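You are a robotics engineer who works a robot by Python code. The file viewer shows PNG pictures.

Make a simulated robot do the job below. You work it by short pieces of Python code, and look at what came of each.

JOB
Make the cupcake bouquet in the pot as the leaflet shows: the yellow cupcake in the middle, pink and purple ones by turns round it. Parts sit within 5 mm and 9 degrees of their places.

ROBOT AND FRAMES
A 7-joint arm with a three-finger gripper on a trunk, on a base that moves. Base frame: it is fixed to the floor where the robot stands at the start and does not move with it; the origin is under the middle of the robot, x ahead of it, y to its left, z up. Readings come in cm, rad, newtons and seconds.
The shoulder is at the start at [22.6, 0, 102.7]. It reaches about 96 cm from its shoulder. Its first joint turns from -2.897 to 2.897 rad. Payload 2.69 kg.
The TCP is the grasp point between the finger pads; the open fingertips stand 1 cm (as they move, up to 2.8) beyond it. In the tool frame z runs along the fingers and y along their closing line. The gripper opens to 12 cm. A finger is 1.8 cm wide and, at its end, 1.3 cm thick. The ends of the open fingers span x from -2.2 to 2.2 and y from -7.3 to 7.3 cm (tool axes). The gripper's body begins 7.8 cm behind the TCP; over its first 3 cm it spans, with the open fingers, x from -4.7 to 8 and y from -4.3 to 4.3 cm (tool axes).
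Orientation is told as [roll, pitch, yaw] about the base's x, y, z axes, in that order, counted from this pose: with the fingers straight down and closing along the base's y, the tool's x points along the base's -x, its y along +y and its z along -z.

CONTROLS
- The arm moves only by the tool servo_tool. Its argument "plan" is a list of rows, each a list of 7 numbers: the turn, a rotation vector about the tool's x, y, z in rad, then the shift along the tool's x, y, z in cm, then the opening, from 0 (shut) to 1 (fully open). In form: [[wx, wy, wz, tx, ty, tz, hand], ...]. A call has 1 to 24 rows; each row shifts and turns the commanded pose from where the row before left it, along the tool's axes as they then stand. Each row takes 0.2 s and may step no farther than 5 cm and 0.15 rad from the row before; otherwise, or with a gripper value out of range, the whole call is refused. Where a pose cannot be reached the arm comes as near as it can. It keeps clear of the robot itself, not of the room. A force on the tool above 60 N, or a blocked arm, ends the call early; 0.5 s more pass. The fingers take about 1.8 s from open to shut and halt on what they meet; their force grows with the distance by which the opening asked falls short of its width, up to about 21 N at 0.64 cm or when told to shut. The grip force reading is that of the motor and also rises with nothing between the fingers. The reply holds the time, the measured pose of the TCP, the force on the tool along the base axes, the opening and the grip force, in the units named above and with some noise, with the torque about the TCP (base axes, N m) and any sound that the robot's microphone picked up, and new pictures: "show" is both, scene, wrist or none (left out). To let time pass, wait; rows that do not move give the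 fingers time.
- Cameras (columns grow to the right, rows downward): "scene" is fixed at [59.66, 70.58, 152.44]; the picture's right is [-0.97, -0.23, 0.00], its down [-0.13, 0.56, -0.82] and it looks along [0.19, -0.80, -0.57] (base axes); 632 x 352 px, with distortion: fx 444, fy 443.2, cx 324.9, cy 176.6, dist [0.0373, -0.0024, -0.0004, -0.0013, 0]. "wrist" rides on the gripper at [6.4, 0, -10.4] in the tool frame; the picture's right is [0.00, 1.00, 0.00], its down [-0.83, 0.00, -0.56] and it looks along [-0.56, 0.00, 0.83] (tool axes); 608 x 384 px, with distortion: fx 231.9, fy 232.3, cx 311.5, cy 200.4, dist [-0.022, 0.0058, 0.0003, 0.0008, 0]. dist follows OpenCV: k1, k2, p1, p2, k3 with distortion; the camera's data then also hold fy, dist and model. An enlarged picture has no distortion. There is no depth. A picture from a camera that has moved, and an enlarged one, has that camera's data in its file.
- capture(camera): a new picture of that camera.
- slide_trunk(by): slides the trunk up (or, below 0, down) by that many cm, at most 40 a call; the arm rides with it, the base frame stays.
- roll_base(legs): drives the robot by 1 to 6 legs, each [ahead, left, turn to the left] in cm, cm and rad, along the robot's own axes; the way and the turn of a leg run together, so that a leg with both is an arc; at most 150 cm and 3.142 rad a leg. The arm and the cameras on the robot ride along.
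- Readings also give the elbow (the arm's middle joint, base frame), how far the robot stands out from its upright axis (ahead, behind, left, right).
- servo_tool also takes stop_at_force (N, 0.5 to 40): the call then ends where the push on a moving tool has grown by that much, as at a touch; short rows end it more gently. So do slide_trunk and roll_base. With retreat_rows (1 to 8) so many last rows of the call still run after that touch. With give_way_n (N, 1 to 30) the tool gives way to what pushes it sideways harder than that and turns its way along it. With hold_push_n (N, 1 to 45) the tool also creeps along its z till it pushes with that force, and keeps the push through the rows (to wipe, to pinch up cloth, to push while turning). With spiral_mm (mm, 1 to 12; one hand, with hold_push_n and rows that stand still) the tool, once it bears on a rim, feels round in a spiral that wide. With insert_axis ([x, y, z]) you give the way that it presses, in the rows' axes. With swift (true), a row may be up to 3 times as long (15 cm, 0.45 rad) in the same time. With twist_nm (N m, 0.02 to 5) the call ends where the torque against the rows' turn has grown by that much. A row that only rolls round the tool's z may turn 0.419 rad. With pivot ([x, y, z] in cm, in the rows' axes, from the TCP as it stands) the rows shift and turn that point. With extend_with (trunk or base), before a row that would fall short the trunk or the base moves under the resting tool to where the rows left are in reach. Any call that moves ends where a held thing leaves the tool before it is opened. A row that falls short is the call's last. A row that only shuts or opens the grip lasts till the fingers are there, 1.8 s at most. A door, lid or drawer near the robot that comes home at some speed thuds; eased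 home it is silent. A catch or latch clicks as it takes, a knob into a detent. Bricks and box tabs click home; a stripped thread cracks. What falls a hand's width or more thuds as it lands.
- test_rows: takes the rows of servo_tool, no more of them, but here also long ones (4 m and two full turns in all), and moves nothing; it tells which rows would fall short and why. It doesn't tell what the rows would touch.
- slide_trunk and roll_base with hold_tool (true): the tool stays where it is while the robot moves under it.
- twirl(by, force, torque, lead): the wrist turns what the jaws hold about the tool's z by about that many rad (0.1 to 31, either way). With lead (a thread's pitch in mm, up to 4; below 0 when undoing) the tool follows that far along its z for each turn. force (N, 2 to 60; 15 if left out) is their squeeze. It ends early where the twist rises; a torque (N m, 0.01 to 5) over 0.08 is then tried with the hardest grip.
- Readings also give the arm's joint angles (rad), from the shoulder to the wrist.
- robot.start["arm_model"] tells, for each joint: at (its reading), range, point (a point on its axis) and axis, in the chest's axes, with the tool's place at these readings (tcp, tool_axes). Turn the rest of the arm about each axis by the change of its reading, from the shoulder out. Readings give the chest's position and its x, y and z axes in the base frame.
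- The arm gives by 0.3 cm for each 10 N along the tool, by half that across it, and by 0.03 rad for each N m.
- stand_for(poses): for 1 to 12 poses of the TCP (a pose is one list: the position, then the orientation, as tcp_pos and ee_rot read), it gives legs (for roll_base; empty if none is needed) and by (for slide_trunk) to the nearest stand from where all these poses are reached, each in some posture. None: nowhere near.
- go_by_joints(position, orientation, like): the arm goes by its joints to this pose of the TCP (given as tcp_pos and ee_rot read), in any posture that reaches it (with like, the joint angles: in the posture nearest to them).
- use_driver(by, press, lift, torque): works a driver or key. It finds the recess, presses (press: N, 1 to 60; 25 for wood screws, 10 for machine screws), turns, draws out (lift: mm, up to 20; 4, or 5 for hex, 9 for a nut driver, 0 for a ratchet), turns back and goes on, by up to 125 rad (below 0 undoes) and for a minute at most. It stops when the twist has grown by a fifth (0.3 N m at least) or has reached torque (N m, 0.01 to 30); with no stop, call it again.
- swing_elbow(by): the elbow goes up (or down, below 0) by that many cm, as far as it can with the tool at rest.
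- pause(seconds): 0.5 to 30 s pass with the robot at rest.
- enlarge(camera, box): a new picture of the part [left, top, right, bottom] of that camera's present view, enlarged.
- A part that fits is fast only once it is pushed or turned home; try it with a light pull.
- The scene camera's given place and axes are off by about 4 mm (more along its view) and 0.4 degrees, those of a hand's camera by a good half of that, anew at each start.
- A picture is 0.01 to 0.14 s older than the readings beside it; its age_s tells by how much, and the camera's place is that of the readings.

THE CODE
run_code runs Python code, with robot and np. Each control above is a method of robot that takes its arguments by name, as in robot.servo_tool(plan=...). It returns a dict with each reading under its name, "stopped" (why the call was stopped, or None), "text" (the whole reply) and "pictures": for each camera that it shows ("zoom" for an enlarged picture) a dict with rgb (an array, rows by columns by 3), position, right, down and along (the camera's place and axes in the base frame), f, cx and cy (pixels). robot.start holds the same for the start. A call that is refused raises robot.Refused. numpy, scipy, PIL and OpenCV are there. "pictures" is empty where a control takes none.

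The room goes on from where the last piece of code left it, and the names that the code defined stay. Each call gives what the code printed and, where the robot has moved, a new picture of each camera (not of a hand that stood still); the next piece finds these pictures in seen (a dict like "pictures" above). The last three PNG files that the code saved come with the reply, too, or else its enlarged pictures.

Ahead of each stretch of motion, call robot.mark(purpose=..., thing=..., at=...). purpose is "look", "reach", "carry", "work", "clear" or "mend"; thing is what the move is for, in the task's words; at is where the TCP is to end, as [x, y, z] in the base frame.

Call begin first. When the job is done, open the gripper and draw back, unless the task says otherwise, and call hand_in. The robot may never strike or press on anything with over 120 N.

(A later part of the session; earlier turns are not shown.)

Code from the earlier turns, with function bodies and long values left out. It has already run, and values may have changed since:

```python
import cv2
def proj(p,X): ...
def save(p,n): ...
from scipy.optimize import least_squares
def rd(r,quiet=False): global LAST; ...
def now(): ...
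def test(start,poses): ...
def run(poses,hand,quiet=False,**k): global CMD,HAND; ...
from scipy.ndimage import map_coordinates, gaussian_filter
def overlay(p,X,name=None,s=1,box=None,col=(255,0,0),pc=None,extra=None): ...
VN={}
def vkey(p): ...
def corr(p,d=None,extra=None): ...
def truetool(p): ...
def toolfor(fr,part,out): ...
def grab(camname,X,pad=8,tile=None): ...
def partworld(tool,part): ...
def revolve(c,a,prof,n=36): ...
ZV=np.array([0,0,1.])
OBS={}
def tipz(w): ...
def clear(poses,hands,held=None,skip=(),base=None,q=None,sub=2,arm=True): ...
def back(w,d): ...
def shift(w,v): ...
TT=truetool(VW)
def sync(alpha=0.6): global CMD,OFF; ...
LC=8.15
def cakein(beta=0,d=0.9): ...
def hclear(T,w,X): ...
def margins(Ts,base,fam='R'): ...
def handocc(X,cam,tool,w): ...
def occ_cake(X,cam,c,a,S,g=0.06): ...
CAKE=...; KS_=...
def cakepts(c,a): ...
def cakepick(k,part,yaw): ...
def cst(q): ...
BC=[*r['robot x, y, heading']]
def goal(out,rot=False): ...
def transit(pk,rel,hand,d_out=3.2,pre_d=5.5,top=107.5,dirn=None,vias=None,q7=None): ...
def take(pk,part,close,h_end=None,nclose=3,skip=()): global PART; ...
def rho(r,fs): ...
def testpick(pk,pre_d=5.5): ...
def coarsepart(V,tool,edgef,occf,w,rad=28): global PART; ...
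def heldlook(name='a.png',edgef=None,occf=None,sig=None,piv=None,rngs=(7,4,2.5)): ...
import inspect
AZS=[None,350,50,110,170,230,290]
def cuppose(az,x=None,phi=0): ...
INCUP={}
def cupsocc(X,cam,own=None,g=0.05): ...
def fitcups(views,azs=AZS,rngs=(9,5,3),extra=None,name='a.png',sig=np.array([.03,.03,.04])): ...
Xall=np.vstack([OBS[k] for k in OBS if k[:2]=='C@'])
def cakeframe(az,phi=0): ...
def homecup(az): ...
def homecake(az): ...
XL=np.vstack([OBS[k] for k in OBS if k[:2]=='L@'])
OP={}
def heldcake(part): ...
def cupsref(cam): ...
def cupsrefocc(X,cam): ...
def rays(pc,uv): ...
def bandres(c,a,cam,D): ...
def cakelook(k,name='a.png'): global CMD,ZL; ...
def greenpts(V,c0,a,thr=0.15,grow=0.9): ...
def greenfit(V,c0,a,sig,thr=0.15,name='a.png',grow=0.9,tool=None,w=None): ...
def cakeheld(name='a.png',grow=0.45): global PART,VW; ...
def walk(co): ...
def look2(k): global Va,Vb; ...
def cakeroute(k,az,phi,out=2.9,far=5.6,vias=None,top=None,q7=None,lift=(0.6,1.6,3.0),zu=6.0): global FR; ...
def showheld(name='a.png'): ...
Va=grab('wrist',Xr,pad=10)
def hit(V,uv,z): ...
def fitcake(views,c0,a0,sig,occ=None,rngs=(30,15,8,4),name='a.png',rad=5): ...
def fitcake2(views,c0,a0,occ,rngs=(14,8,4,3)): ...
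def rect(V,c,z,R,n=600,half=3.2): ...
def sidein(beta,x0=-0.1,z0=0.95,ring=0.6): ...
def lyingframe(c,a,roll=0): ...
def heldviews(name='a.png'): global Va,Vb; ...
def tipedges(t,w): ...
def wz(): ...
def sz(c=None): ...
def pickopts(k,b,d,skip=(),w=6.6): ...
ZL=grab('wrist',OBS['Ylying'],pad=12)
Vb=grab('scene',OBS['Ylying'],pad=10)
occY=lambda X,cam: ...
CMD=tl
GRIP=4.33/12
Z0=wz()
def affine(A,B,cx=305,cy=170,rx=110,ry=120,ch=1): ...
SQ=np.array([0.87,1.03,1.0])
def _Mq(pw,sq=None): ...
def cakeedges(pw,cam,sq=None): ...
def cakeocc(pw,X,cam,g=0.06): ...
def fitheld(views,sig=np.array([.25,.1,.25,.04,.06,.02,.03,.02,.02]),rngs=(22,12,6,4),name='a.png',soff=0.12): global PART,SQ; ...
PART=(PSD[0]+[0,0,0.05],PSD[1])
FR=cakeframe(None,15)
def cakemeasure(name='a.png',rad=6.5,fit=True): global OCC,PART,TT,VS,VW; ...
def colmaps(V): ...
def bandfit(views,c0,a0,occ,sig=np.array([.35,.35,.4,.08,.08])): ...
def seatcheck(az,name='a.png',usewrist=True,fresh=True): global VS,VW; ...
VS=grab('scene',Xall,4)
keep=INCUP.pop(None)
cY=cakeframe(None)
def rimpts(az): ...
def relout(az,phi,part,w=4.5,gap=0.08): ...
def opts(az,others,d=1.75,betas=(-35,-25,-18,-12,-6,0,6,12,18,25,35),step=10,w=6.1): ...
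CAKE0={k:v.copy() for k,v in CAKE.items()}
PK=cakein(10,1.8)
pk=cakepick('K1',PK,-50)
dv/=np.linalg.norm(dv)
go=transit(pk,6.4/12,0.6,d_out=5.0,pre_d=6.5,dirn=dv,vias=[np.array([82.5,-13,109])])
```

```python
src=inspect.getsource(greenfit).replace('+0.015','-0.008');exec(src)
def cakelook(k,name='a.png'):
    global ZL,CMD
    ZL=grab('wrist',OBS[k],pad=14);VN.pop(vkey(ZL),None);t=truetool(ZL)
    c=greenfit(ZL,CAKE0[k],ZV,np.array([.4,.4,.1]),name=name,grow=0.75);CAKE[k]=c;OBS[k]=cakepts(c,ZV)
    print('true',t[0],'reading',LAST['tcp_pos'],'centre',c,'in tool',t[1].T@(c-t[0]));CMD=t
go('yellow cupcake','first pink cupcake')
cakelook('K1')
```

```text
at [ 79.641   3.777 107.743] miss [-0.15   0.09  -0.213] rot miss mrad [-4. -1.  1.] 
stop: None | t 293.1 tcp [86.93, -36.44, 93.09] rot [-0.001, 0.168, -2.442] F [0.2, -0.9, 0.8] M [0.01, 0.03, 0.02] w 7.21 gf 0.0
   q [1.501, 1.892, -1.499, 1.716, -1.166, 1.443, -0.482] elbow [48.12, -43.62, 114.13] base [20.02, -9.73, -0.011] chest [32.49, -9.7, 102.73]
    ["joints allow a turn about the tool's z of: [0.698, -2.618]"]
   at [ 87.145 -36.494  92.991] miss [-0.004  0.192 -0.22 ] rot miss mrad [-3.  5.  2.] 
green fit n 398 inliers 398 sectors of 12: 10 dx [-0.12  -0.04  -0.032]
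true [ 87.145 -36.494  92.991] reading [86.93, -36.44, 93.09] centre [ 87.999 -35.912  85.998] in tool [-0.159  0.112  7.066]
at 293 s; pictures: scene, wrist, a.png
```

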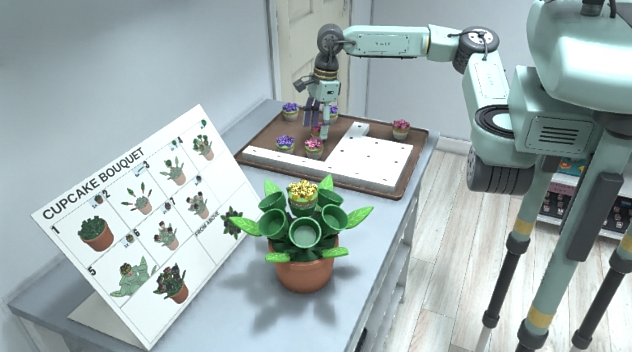

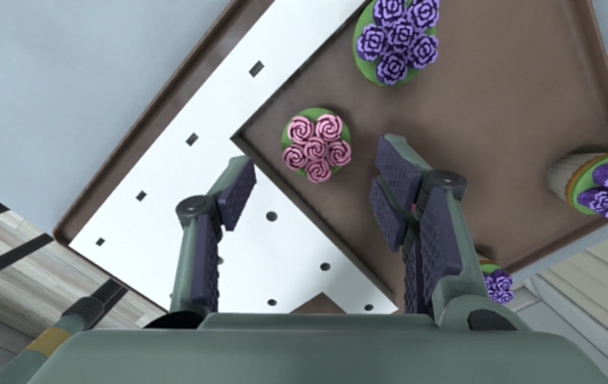

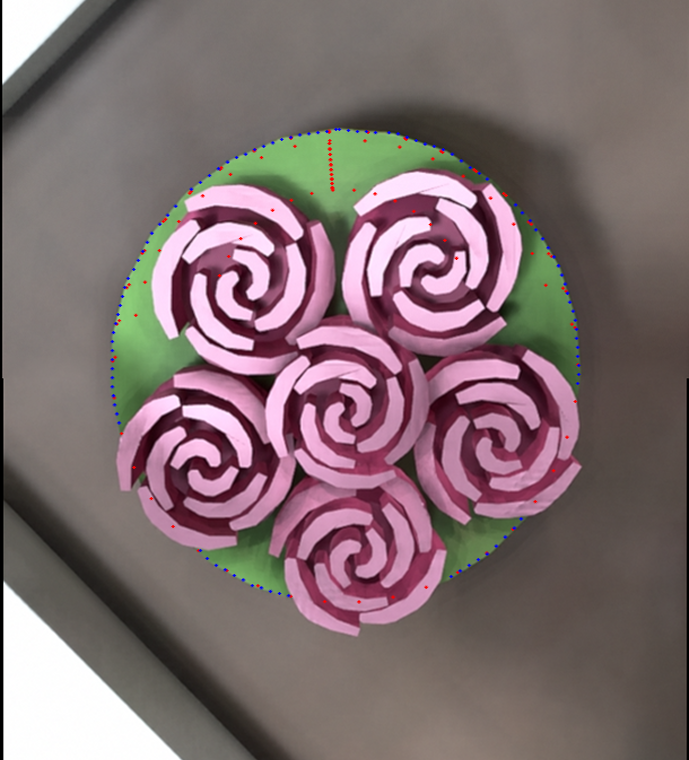

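```python
def cakegrip(k,yaw,h_end=0.545):
    global pk,Z0,SQ,Va,Vb
    pk=cakepick(k,PK,yaw);t=test(CMD,[back(pk,3.2),pk,shift(pk,[0,0,4])]);assert t.startswith('every'),t
    r=take(pk,PK,GRIP,h_end,nclose=3,skip=[k]);Z0=wz()
    t=now();pw=partworld(t,PART);Xp=cakepts(pw[0],pw[1][:,2]);Va=grab('wrist',Xp,pad=10);Vb=grab('scene',Xp,pad=10);SQ=np.array([0.87,1.02,1.0]);heldgreen()
def heldgreen(name='a.png',V=None,sig=np.array([.2,.1,.2,.03])):
    # frosting outline of the squeezed cupcake in the hand camera: position and squeeze
    global PART,SQ
    V=V or Va;pc=corr(V);cam=pc['position'];tool=truetool(V);w=LAST['grip_width'];im=gaussian_filter(V['rgb'].astype(float),(0.8,0.8,0))
    g=(im[...,1]-np.maximum(im[...,0],im[...,2]))/(im[...,1]+12);yy,xx=np.nonzero(g>0.13);P0=PART
    def res(x,Dd):
        pw=partworld(tool,(P0[0]+x[:3],P0[1]));Mi=np.linalg.inv(_Mq(pw,[SQ[0]+x[3],1.02,1]));return bandres(pw[0],pw[1][:,2],pw[0]+Mi@(cam-pw[0]),Dd@Mi)-0.008
    pw=partworld(tool,P0);ylat=lambda Dd:np.abs((cam+Dd*(((pw[0]-cam)@pw[1][:,2])/(Dd@pw[1][:,2]))[:,None]-tool[0])@tool[1][:,1])
    Dd=rays(pc,np.c_[xx,yy]);k=(res(np.zeros(4),Dd)<0.45)&(ylat(Dd)<w/2-0.12);M=np.zeros(g.shape,np.uint8);M[yy[k],xx[k]]=1
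    M=cv2.morphologyEx(M,cv2.MORPH_OPEN,np.ones((3,3),np.uint8));n,lab,st,_=cv2.connectedComponentsWithStats(M);M=np.isin(lab,[i for i in range(1,n) if st[i,4]>150]).astype(np.uint8)
    cs=np.vstack([q[:,0] for q in cv2.findContours(M,cv2.RETR_EXTERNAL,cv2.CHAIN_APPROX_NONE)[0]]);hull=cv2.convexHull(cs)
    uv=np.array([p for p in cs[::2] if cv2.pointPolygonTest(hull,(float(p[0]),float(p[1])),True)<1.3],float);Dd=rays(pc,uv);Dd=Dd[ylat(Dd)<w/2-0.17];x=np.zeros(4)
    for fs in(0.15,0.05,0.02): x=least_squares(lambda x:np.r_[rho(res(x,Dd)/0.012,fs/0.012)*0.35,x/sig],x,x_scale=sig).x
    inl=np.abs(res(x,Dd))<0.03;PART=(P0[0]+x[:3],P0[1]);SQ[0]+=x[3]
    print('held outline n',len(Dd),'inl',int(inl.sum()),'dx',x.round(2),'tips under frosting top',(-(np.array([0,0,tipz(w)])-PART[0])@PART[1][:,2]).round(2))
    showheld(name)
def showheld(name='a.png'):
    t=truetool(Va);pw=partworld(t,PART);ims=[]
    for V,rad in((Va,4.2),(Vb,6)):
        pc=corr(V);X,T,v=cakeedges(pw,pc['position']);v=~cakeocc(pw,X,pc['position'])&~handocc(X,pc['position'],t,LAST['grip_width']+.2) if V is Vb else np.arange(len(X))<48;cc=proj(pc,pw[0]-pw[1][:,2]*0.8)[0];rp=rad*pc['f']/((pw[0]-pc['position'])@pc['along']);h,w=V['rgb'].shape[:2]
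        im=overlay(V,X[v],None,700/(2*rp),[max(0,cc[0]-rp),max(0,cc[1]-rp),min(w,cc[0]+rp),min(h,cc[1]+rp)]);o=np.zeros((704,704,3),np.uint8);o[:im.shape[0],:im.shape[1]]=im[:704,:704];ims.append(o)
    save(np.hstack(ims),name)
cakegrip('K1',-50)
```

```text
clear {'hand': {('foam'): (1.05, 4), ('K2'): (1.54, 2), ('U1'): (1.89, 4), ('table'): (2.06, 4)}, 'part': {}, 'arm': {}}
stop: None | t 295.9 tcp [87.81, -36.04, 87.03] rot [-0.002, 0.177, -2.443] F [-0.1, -0.3, 2.3] M [0.01, 0.01, 0.0] w 4.53 gf 5.4
   q [1.478, 1.817, -1.587, 1.751, -1.25, 1.354, -0.457] elbow [48.99, -44.53, 111.52] base [20.02, -9.73, -0.011] chest [32.47, -9.69, 102.74]
    ['mean force: [0.54, -0.21, 1.51]', "joints allow a turn about the tool's z of: [1.571, -2.618]"]
   at [ 87.891 -35.965  87.088] miss [-0.003  0.036  0.309] rot miss mrad [3. 1. 3.] 
held outline n 337 inl 337 dx [-0.28 -0.04  0.53  0.  ] tips under frosting top 1.31
at 296 s; pictures: scene, wrist, a.png
```

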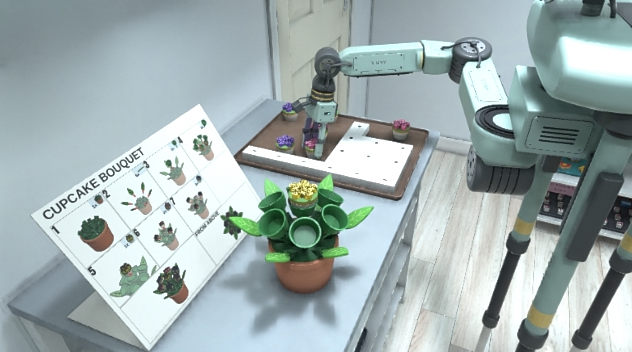

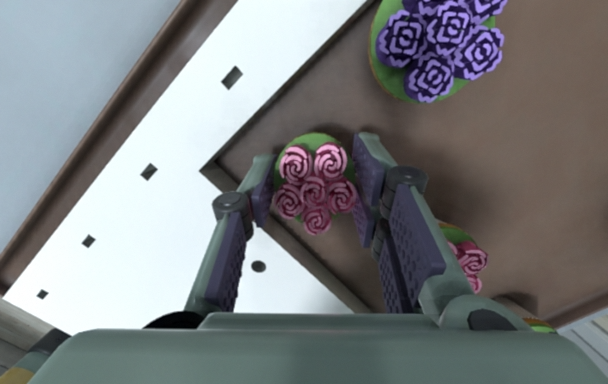

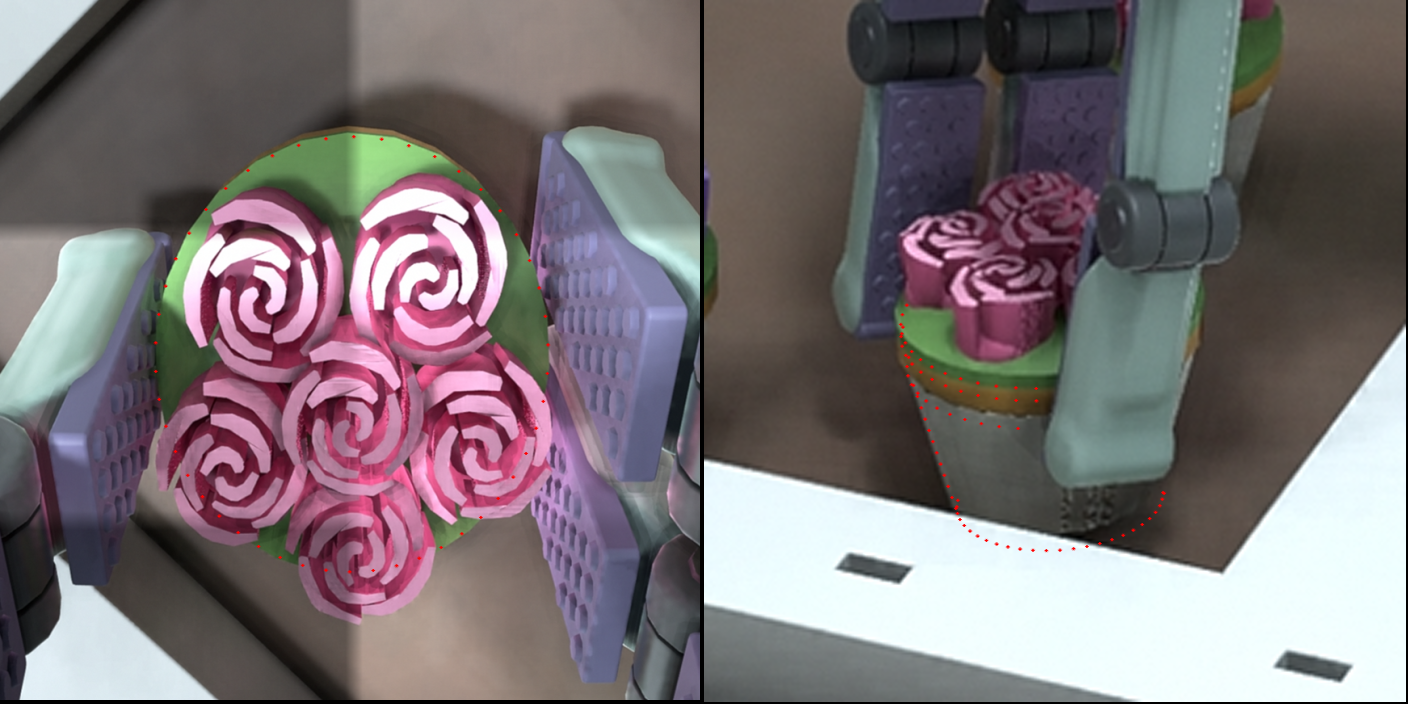

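```python
src=inspect.getsource(heldgreen).replace('1.02,1]','1.0,1]');exec(src)
PART=PK;SQ=np.array([0.86,1.0,1.0]);heldgreen(None if False else 'a.png')
sync();P=cakeroute('K1',350,-32,out=3.0,far=5.5,lift=(0.45,1.0,2.4),zu=5.0)
robot.mark(purpose='carry',thing='pink cupcake to the far cup',at=list(map(float,toolfor(FR,PART,0.5)[0])))
r=run(P[:2],GRIP);Z1=wz();print(affine(Z0,Z1,300,215,110,125,0));save(np.hstack([Z0,Z1]),'b.png')
```

```text
held outline n 337 inl 337 dx [-0.15 -0.04  0.3  -0.  ] tips under frosting top 1.55
18 every row is in reach
  ik err 0.0 margin 0.13 q end [ 0.52  1.95 -1.42  1.37 -0.75  1.83  0.22] elbow zmin 112.0
  clear {'hand': {('U1'): (2.01, 0), ('C@350'): (2.62, 15), ('K2'): (2.7, 0), ('foam'): (2.74, 0)}, 'part': {('C@350'): (1.27, 15), ('table'): (2.44, 0), ('L@320'): (2.81, 12), ('foam'): (2.93, 0)}, 'arm': {}}
[[87.9, -35.9, 86.3], [87.9, -35.9, 86.8], [87.9, -35.9, 88.2], [87.9, -35.9, 89.6], [87.9, -35.2, 92.2], [87.9, -32.2, 94.9], [88.0, -29.0, 97.1], [88.1, -25.5, 99.2], [88.2, -22.0, 101.1], [88.2, -18.4, 102.7], [88.3, -14.6, 104.1], [88.4, -10.8, 105.2], [88.5, -6.9, 105.9], [88.6, -2.9, 106.1], [88.6, 1.0, 106.0], [88.7, 5.0, 105.9], [88.2, 6.8, 104.8], [87.5, 6.8, 103.6]]
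stop: None | t 296.9 tcp [87.85, -36.11, 88.04] rot [-0.004, 0.177, -2.443] F [-0.2, 0.9, -0.7] M [-0.01, 0.0, 0.02] w 4.53 gf 2.2
   q [1.478, 1.827, -1.573, 1.74, -1.237, 1.368, -0.463] elbow [49.08, -44.28, 112.09] base [20.03, -9.73, -0.011] chest [32.49, -9.7, 102.73]
    ["joints allow a turn about the tool's z of: [1.396, -2.443]"]
   at [ 87.943 -36.013  87.978] miss [ 0.075 -0.011  0.031] rot miss mrad [2. 1. 1.] 
(0.938, [[1.0, 0.001], [0.002, 1.001]], array([-0.1, -0. ]))
at 297 s; pictures: scene, wrist, a.png, b.png
```

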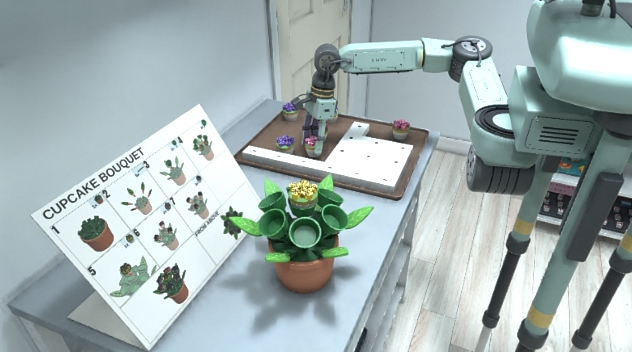

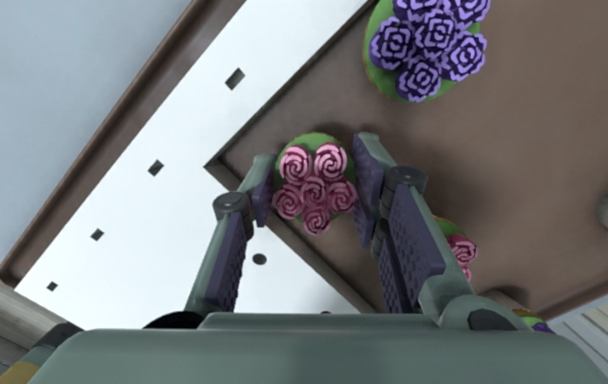

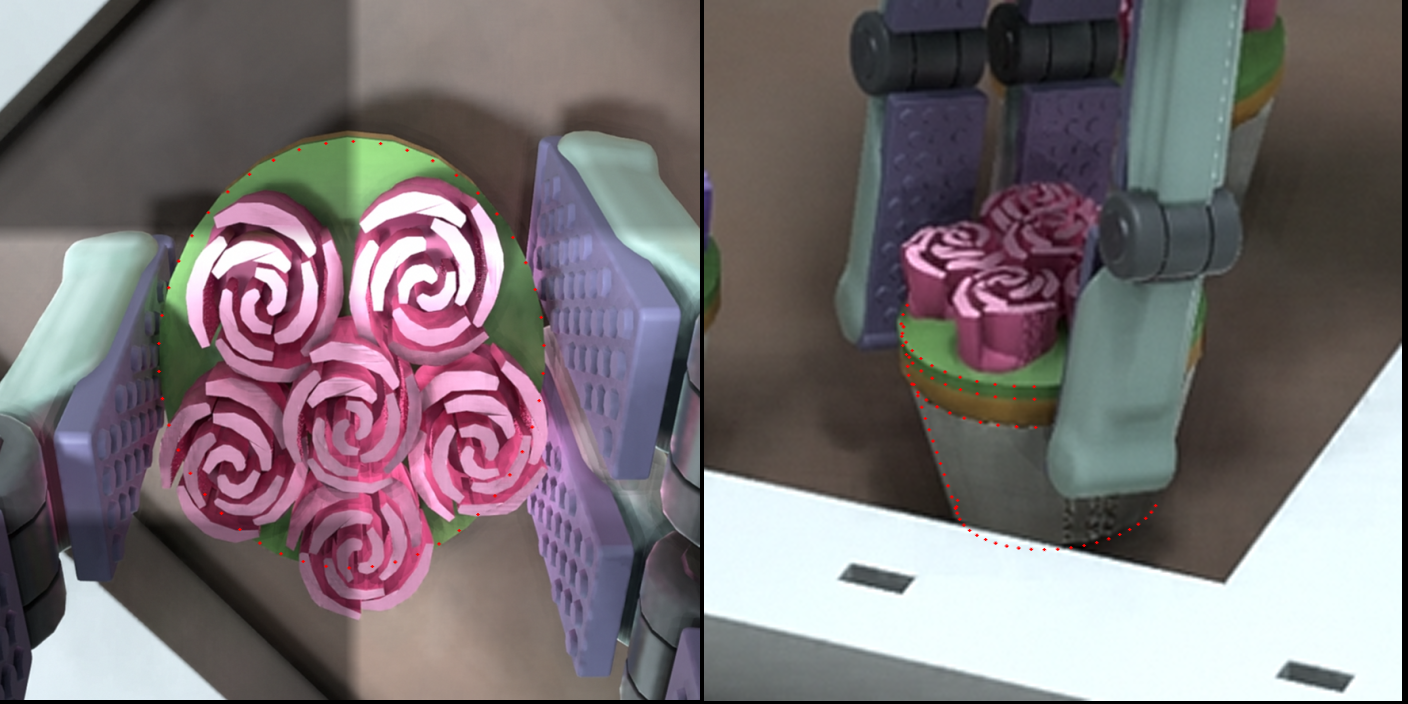

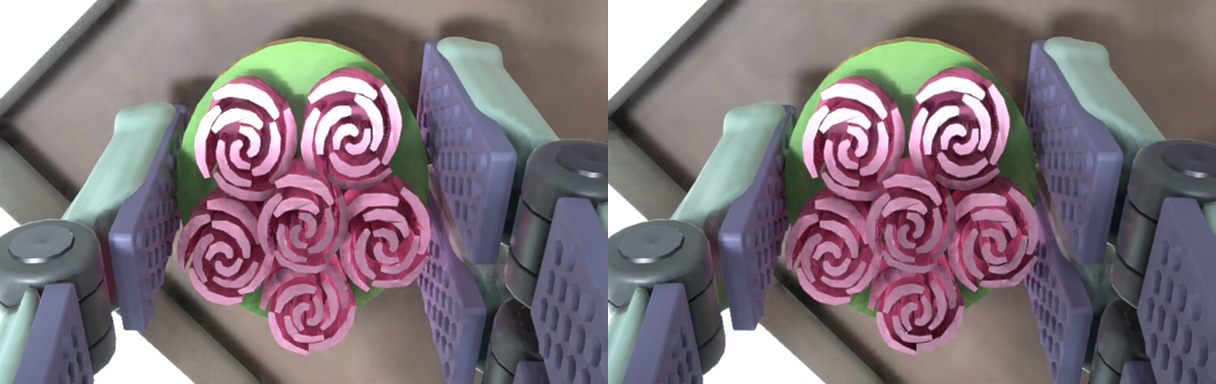

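```python
r2=robot.pause(seconds=1.0); print(r2['text']); Z2=wz(); print(affine(Z1,Z2,300,215,110,125,0))
```

```text
clock: 297.9
tcp_pos: [87.85, -36.11, 88.02]
ee_rot: [-0.002, 0.177, -2.443]
contact_force: [0.2, 0.0, -1.3]
mean force: [0.24, 0.05, -0.48]
wrist_torque: [-0.01, -0.02, -0.03]
grip_width: 4.48
grip_force: 4.8
joint angles: [1.478, 1.827, -1.574, 1.74, -1.237, 1.368, -0.463]
elbow: [49.0, -44.1, 111.95]
trunk travel left (down, up): [-60.4, 0.9]
robot x, y, heading: [20.03, -9.73, -0.011]
stands out: [73.8, 30.6, 30.6, 41.1]
chest position: [32.49, -9.7, 102.73]
chest axes: [[1.0, -0.0088, 0.0], [0.0088, 1.0, 0.0], [0.0, 0.0, 1.0]]
(0.995, [[0.992, -0.0], [-0.0, 1.0]], array([ 0., -0.]))
at 298 s; pictures: scene, wrist, 1616_zoom.png
```

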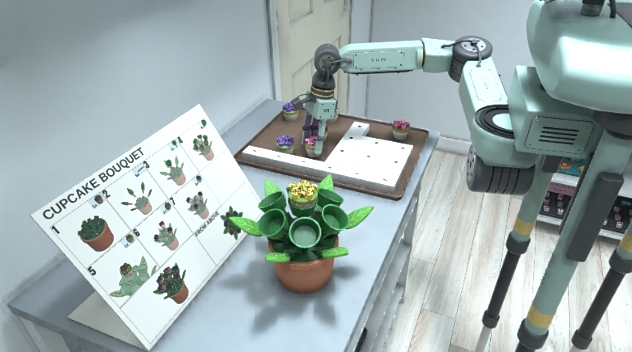

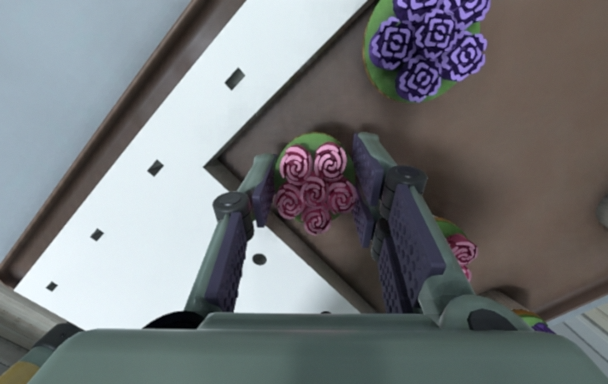

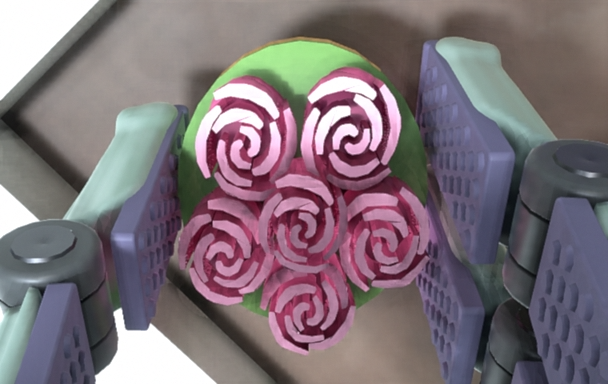

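```python
r=run(P[2:6],GRIP);Z3=wz();print(affine(Z2,Z3,300,215,110,125,0));save(np.hstack([Z2,Z3]),'b.png')
```

```text
stop: None | t 299.2 tcp [87.86, -32.64, 95.81] rot [-0.061, 0.167, -2.453] F [0.1, 0.8, -0.6] M [0.0, -0.01, -0.02] w 4.61 gf 6.3
   q [1.431, 1.922, -1.463, 1.686, -1.086, 1.503, -0.417] elbow [50.39, -42.95, 115.48] base [20.02, -9.73, -0.011] chest [32.48, -9.7, 102.73]
    ["joints allow a turn about the tool's z of: [0.524, -2.618]"]
   at [ 88.069 -32.546  95.75 ] miss [ 0.07  -0.208 -0.21 ] rot miss mrad [ 2. -6. -2.] 
(0.872, [[1.021, -0.004], [0.005, 0.999]], array([-0.4, -0.6]))
at 299 s; pictures: scene, wrist, b.png
```

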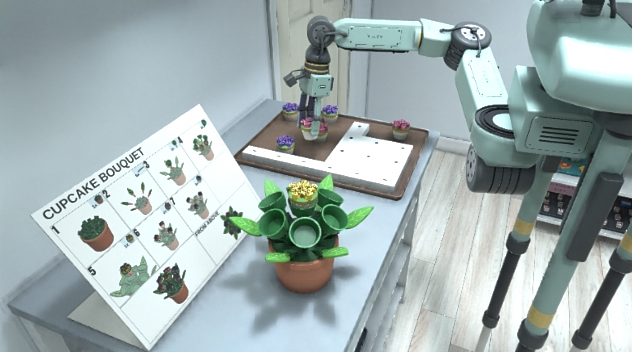

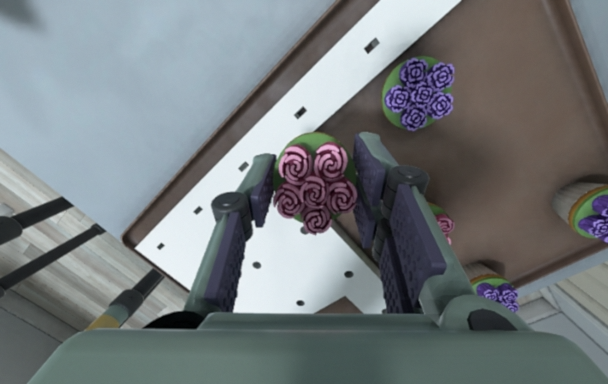

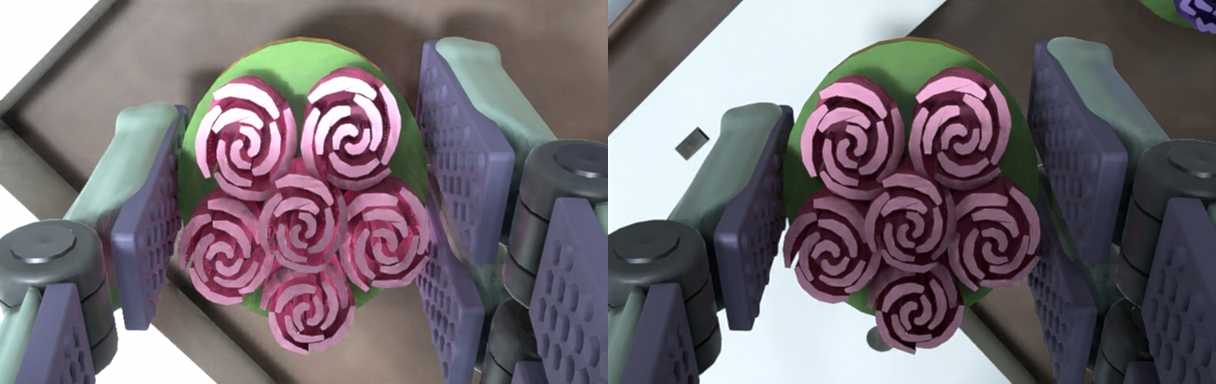

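```python
r=run(P[6:],GRIP);Z4=wz();print(affine(Z3,Z4,300,215,110,125,0));save(np.hstack([Z3,Z4]),'b.png')
assert not r['stopped'];cakemeasure(fit=False)
```

```text
stop: None | t 302.1 tcp [87.79, 6.67, 104.51] rot [-0.436, -0.105, -2.317] F [-0.1, 0.4, -0.1] M [0.03, 0.01, -0.04] w 4.53 gf 4.4
   q [0.538, 1.993, -1.452, 1.381, -0.714, 1.801, 0.192] elbow [72.33, -23.68, 117.84] base [20.02, -9.73, -0.011] chest [32.42, -9.69, 102.61]
    ["joints allow a turn about the tool's z of: [2.967, -3.316]"]
   at [ 87.909   6.768 104.67 ] miss [-0.172  0.071  0.124] rot miss mrad [ 0. -6.  2.] 
(0.916, [[0.978, -0.001], [0.0, 0.998]], array([ 0. , -0.4]))
wrist reg shift [-2  5] q 0.204 n 394 med 0.58 e [ 0.085  0.017 -0.068] [ 3.9 -0.9 -2. ]
tip in socket frame [-0.132 -0.018  3.07 ] tilt mrad [ 8. -3.  4.]
at 302 s; pictures: scene, wrist, b.png, a.png
```

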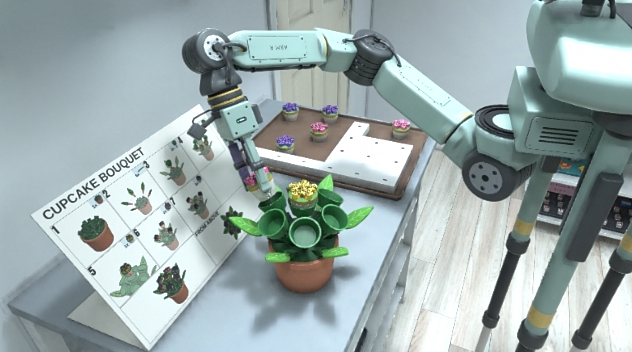

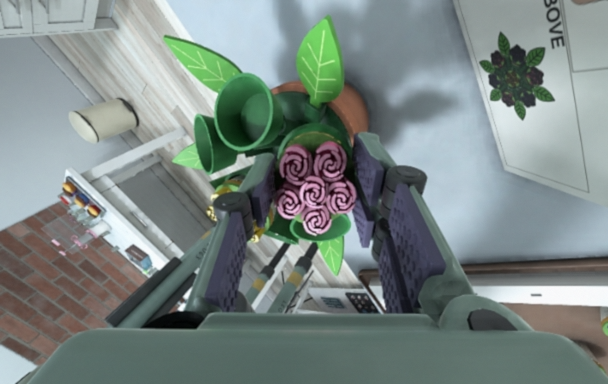

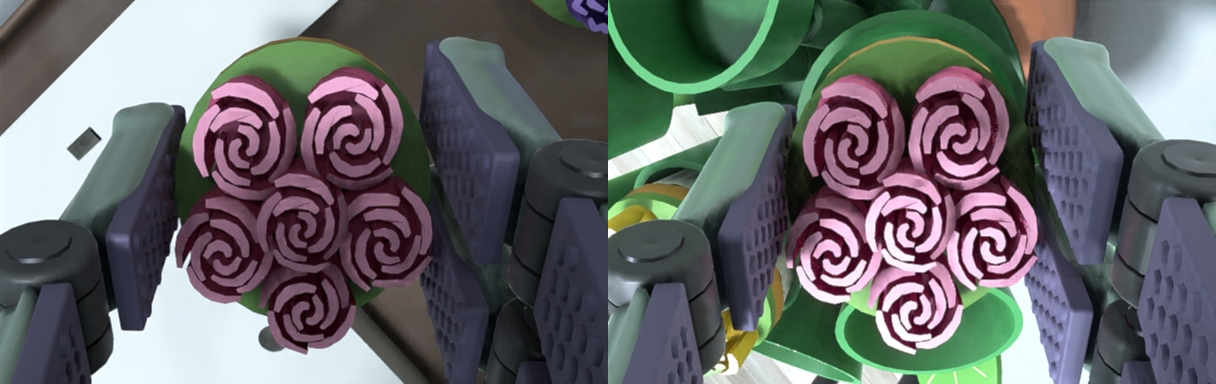

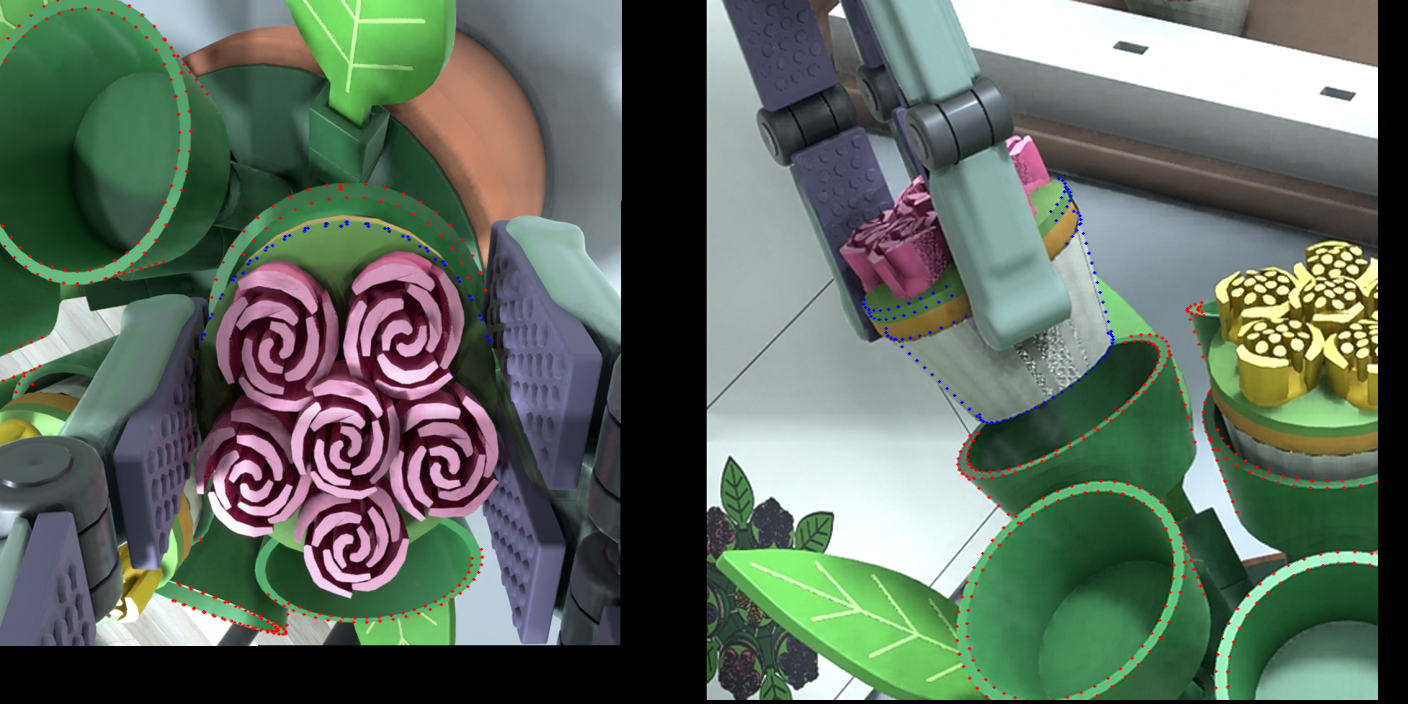

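```python
def lowercake(az,phi,bias=0.1):
    global FR
    FR=cakeframe(az,phi);h=relout(az,phi,PART,LAST['grip_width'],0.05);cur=(FR[1].T@(partworld(TT,PART)[0]-FR[0]))[2];print('release height',round(h,2))
    inw=-cakeframe(az,0)[1][:,0]*bias
    outs=[cur-0.45]+list(np.linspace(cur-1.0,h+0.35,max(2,int(np.ceil((cur-1.35-h)/0.55))+1)))+[h+0.14,h+0.03,h]
    Pq=[shift(goal(o,True),inw) for o in outs];clear(Pq,LAST['grip_width']/12,skip=['C@%s'%az],arm=False)
    r=run(Pq,GRIP,stop_at_force=2.5);cakemeasure(fit=False);return h
h=lowercake(350,-32)
```

```text
release height 0.42
  clear {'hand': {('C@50'): (1.02, 7), ('C@None'): (1.62, 7), ('K@None'): (2.07, 7), ('L@320'): (2.08, 7)}, 'part': {}, 'arm': {}}
stop: None | t 303.8 tcp [86.77, 6.86, 102.34] rot [-0.442, -0.113, -2.315] F [-0.5, -0.5, 0.2] M [-0.02, 0.02, 0.01] w 4.53 gf 4.2
   q [0.565, 1.969, -1.459, 1.461, -0.724, 1.754, 0.213] elbow [72.33, -24.95, 116.95] base [20.03, -9.73, -0.011] chest [32.42, -9.69, 102.61]
    ["joints allow a turn about the tool's z of: [2.793, -3.316]"]
   at [ 86.845   6.986 102.345] miss [0.053 0.116 0.109] rot miss mrad [ 2. -4.  0.] 
wrist reg shift [-8 -5] q 0.202 n 371 med 0.67 e [ 0.127  0.066 -0.043] [ 0.4  0.1 -3.1]
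tip in socket frame [0.087 0.022 0.525] tilt mrad [-4.  2.  4.]
at 304 s; pictures: scene, wrist, a.png
```

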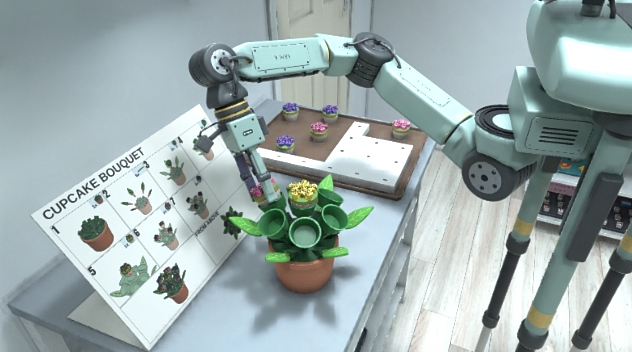

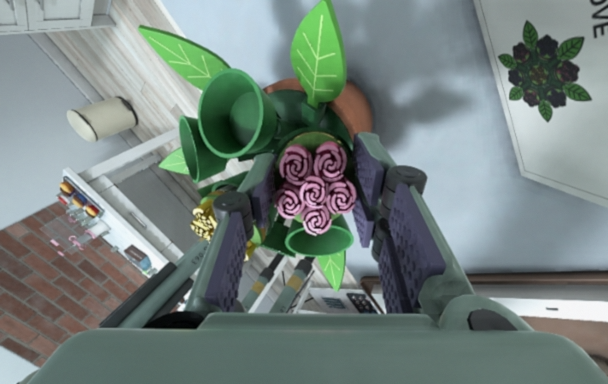

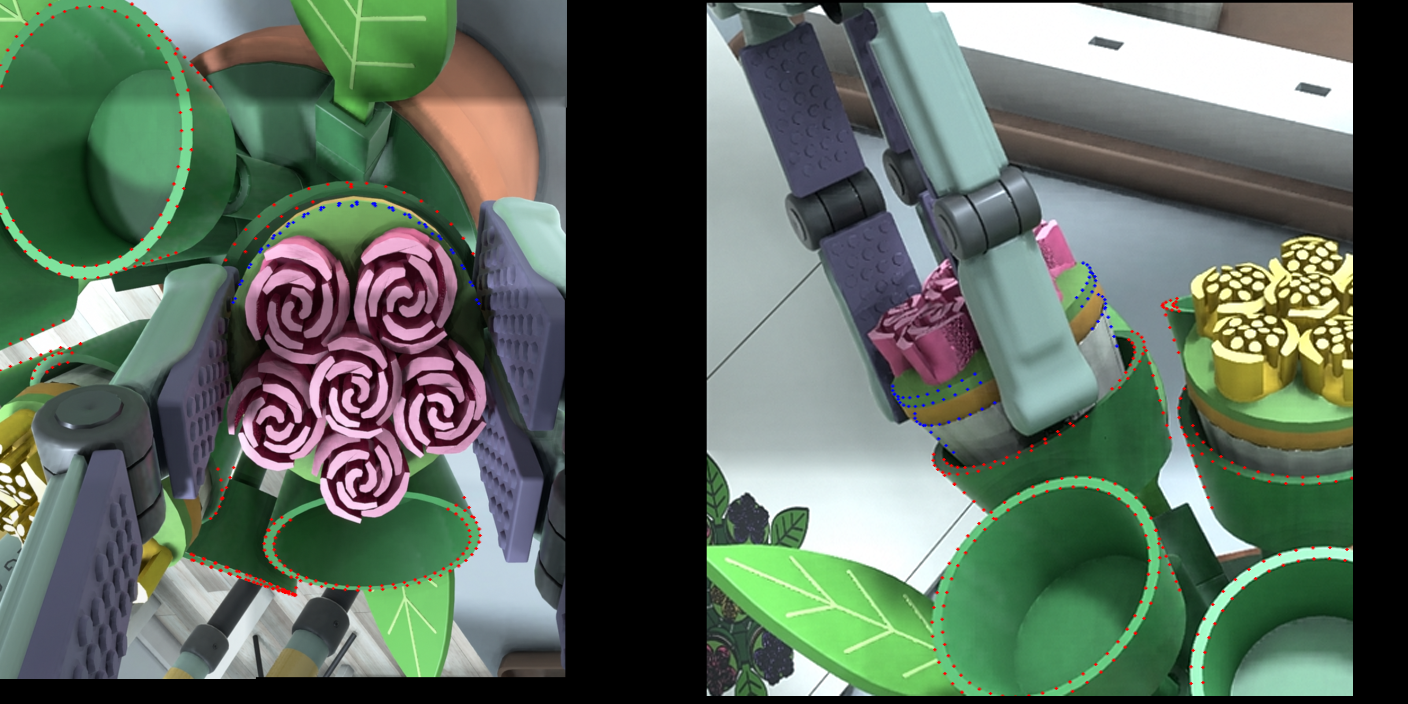

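```python
def letgo(az,h,name,rel=6.2,bias=0.1,adjust=True):
    g=shift(goal(h),-cakeframe(az,0)[1][:,0]*bias) if adjust else CMD;print('adjust',(g[0]-CMD[0]).round(2))
    robot.mark(purpose='clear',thing=name,at=list(map(float,g[0])))
    r=run([g,g,g],[GRIP,rel/12,rel/12]);seatcheck(az)
letgo(350,0.4,'first pink cupcake')
```

```text
adjust [-0.21  0.07 -0.02]
stop: None | t 304.9 tcp [86.53, 6.79, 102.32] rot [-0.442, -0.113, -2.315] F [0.5, -0.3, -0.7] M [0.0, 0.02, 0.02] w 6.21 gf 0.0
   q [0.567, 1.969, -1.459, 1.468, -0.723, 1.751, 0.216] elbow [71.87, -24.9, 116.92] base [20.02, -9.73, -0.011] chest [32.41, -9.69, 102.61]
    ['mean force: [-0.45, 0.04, -0.09]', "joints allow a turn about the tool's z of: [2.793, -3.316]"]
   at [ 86.658   6.927 102.381] miss [ 0.081 -0.008  0.161] rot miss mrad [ 4. -5. -2.] 
wrist reg shift [-7  2] q 0.194 n 330 med 0.54 e [ 0.073 -0.111 -0.059] [-2.7  2.3 -3.6]
band fit [0.16 0.   0.  ] [-3.2  1.1]
cake [ 86.17   7.11 100.84] axis [ 0.493 -0.09   0.865] elev 59.9 az -10.3 n [49, 53] med 0.66
seat offset in cup frame (out,tang,up) [ 0.18  0.03 -0.08] tilt to cup deg [ 0.1 -0.2] | to nominal [ 0.45  0.03 -0.06] 2.1
at 305 s; pictures: scene, wrist, a.png
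```

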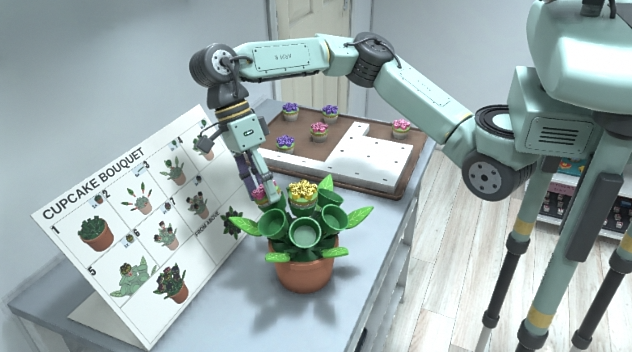

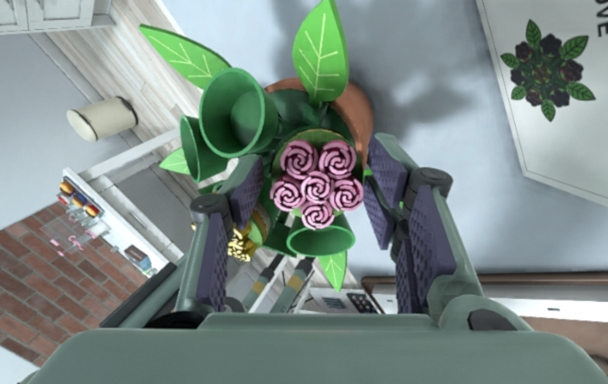

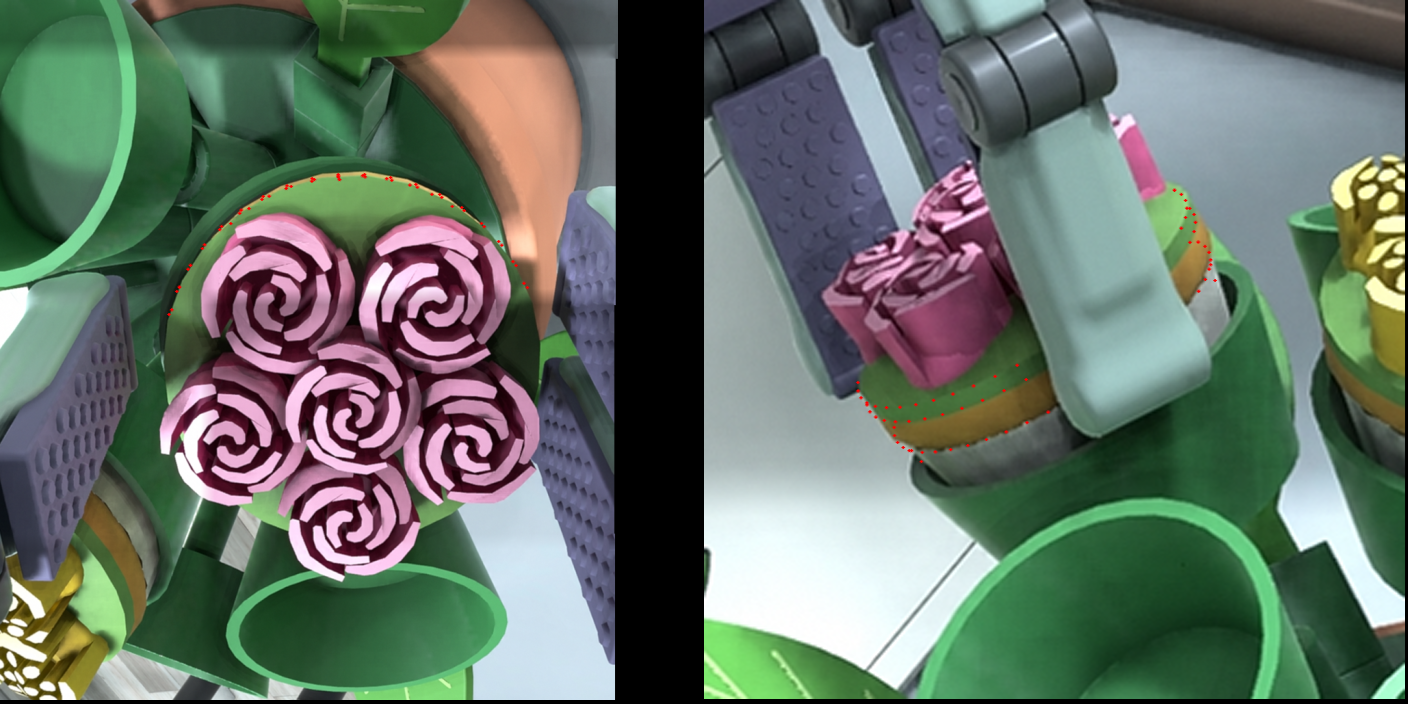

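```python
for k in('K3','K2'):
  for b in(20,-6):
    o=pickopts(k,b,1.7);print(k,b,o)
o=[x for x in pickopts('K3',20,1.7) if -1.2<x[3]<1.6]
for x in o: print(x,testpick(cakepick('K3',cakein(20,1.7),x[0]),6.5))
```

```text
K3 20 [(-180, 5.4, 0.35, 1.6), (-170, 4.8, 0.38, 1.4), (-160, 4.2, 0.41, 1.2), (-150, 3.6, 0.41, 1.0), (-140, 3.1, 0.42, 0.8), (-130, 2.7, 0.44, 0.6), (-120, 2.5, 0.46, 0.4), (-110, 2.4, 0.5, 0.2), (-100, 2.4, 0.52, -0.1), (-90, 2.4, 0.52, -0.3), (-80, 2.3, 0.5, -0.5), (-70, 2.4, 0.49, -0.7), (-60, 2.6, 0.46, -0.9), (-50, 3.0, 0.42, -1.1), (-40, 3.5, 0.39, -1.2), (-30, 4.1, 0.35, -1.4), (-20, 4.8, 0.31, -1.6), (-10, 4.6, 0.28, -1.8), (0, 3.9, 0.25, -2.0), (10, 3.2, 0.22, -2.1), (20, 2.7, 0.2, -2.3), (30, 2.3, 0.18, -2.4), (40, 2.0, 0.17, -2.6), (50, 1.9, 0.16, -2.7), (110, 1.9, 0.19, 2.7), (120, 2.1, 0.2, 2.6), (130, 2.4, 0.22, 2.4), (140, 2.9, 0.24, 2.3), (150, 3.4, 0.26, 2.1), (160, 4.1, 0.29, 2.0), (170, 4.8, 0.32, 1.8)]
K3 -6 [(-180, 5.3, 0.31, 1.3), (-170, 4.7, 0.3, 1.2), (-160, 4.0, 0.3, 1.0), (-150, 3.4, 0.29, 0.8), (-140, 3.0, 0.28, 0.7), (-130, 2.6, 0.28, 0.5), (-120, 2.4, 0.28, 0.3), (-110, 2.4, 0.27, 0.2), (-100, 2.5, 0.28, -0.0), (-90, 2.5, 0.28, -0.2), (-80, 2.5, 0.28, -0.3), (-70, 2.7, 0.29, -0.5), (-60, 3.0, 0.29, -0.7), (-50, 3.5, 0.3, -0.8), (-40, 4.0, 0.3, -1.0), (-30, 4.7, 0.31, -1.2), (-20, 5.4, 0.32, -1.3), (-10, 5.1, 0.33, -1.5), (0, 4.4, 0.34, -1.7), (10, 3.7, 0.35, -1.9), (20, 3.1, 0.36, -2.0), (30, 2.6, 0.37, -2.2), (40, 2.3, 0.37, -2.4), (50, 2.1, 0.38, -2.6), (110, 2.0, 0.37, 2.6), (120, 2.1, 0.37, 2.4), (130, 2.3, 0.36, 2.2), (140, 2.7, 0.35, 2.0), (150, 3.2, 0.34, 1.9), (160, 3.9, 0.33, 1.7), (170, 4.6, 0.32, 1.5)]
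K2 20 [(-180, 2.3, 0.3, 1.9), (-170, 2.1, 0.33, 1.7), (-160, 2.2, 0.35, 1.5), (-150, 2.3, 0.38, 1.3), (-140, 2.7, 0.4, 1.2), (-130, 3.1, 0.42, 1.0), (-120, 3.7, 0.44, 0.8), (-110, 4.4, 0.46, 0.6), (-100, 4.8, 0.47, 0.3), (-90, 4.6, 0.48, 0.1), (-80, 4.1, 0.49, -0.1), (-70, 3.7, 0.49, -0.3), (-60, 3.6, 0.49, -0.5), (-50, 3.3, 0.47, -0.7), (-40, 2.9, 0.45, -0.9), (-30, 2.7, 0.4, -1.1), (-20, 2.6, 0.36, -1.3), (-10, 2.6, 0.31, -1.5), (0, 2.6, 0.27, -1.7), (10, 2.6, 0.23, -1.9), (20, 2.7, 0.19, -2.1), (30, 2.9, 0.16, -2.3), (40, 3.3, 0.14, -2.5), (120, 2.5, 0.18, 2.7), (130, 2.3, 0.19, 2.5), (140, 2.2, 0.21, 2.4), (150, 2.2, 0.23, 2.3), (160, 2.4, 0.25, 2.1), (170, 2.6, 0.28, 2.0)]
K2 -6 [(-180, 2.5, 0.32, 1.6), (-170, 2.3, 0.31, 1.4), (-160, 2.2, 0.3, 1.2), (-150, 2.3, 0.29, 1.0), (-140, 2.5, 0.28, 0.9), (-130, 3.0, 0.27, 0.7), (-120, 3.5, 0.27, 0.5), (-110, 4.1, 0.27, 0.4), (-100, 4.6, 0.26, 0.2), (-90, 4.8, 0.26, 0.0), (-80, 4.6, 0.27, -0.1), (-70, 4.2, 0.27, -0.3), (-60, 3.7, 0.28, -0.5), (-50, 3.2, 0.28, -0.6), (-40, 2.9, 0.29, -0.8), (-30, 2.7, 0.29, -0.9), (-20, 2.7, 0.3, -1.1), (-10, 2.7, 0.31, -1.3), (0, 2.7, 0.32, -1.4), (10, 2.7, 0.33, -1.6), (20, 2.9, 0.34, -1.8), (30, 3.3, 0.35, -2.0), (40, 3.7, 0.36, -2.1), (50, 4.2, 0.36, -2.3), (60, 4.9, 0.37, -2.5), (70, 4.7, 0.37, -2.7), (120, 2.8, 0.37, 2.7), (130, 2.5, 0.36, 2.5), (140, 2.4, 0.36, 2.3), (150, 2.3, 0.35, 2.1), (160, 2.4, 0.34, 1.9), (170, 2.7, 0.33, 1.7)]
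(-170, 4.8, 0.38, 1.4) ('ok', [2.13, 1.82, 2.16, 1.44])
(-160, 4.2, 0.41, 1.2) ('ok', [2.18, 1.78, 2.17, 1.24])
(-150, 3.6, 0.41, 1.0) ('ok', [2.22, 1.75, 2.18, 1.03])
(-140, 3.1, 0.42, 0.8) ('ok', [2.26, 1.72, 2.17, 0.81])
(-130, 2.7, 0.44, 0.6) ('ok', [2.29, 1.7, 2.14, 0.59])
(-120, 2.5, 0.46, 0.4) ('ok', [2.3, 1.68, 2.11, 0.36])
(-110, 2.4, 0.5, 0.2) ('ok', [2.31, 1.67, 2.06, 0.14])
(-100, 2.4, 0.52, -0.1) ('ok', [2.3, 1.66, 2.0, -0.09])
(-90, 2.4, 0.52, -0.3) ('ok', [2.28, 1.66, 1.94, -0.3])
(-80, 2.3, 0.5, -0.5) ('ok', [2.26, 1.69, 1.87, -0.52])
(-70, 2.4, 0.49, -0.7) ('ok', [2.23, 1.7, 1.79, -0.73])
(-60, 2.6, 0.46, -0.9) ('ok', [2.19, 1.72, 1.72, -0.93])
(-50, 3.0, 0.42, -1.1) ('ok', [2.14, 1.75, 1.65, -1.13])
at 305 s; pictures: scene, wrist
```

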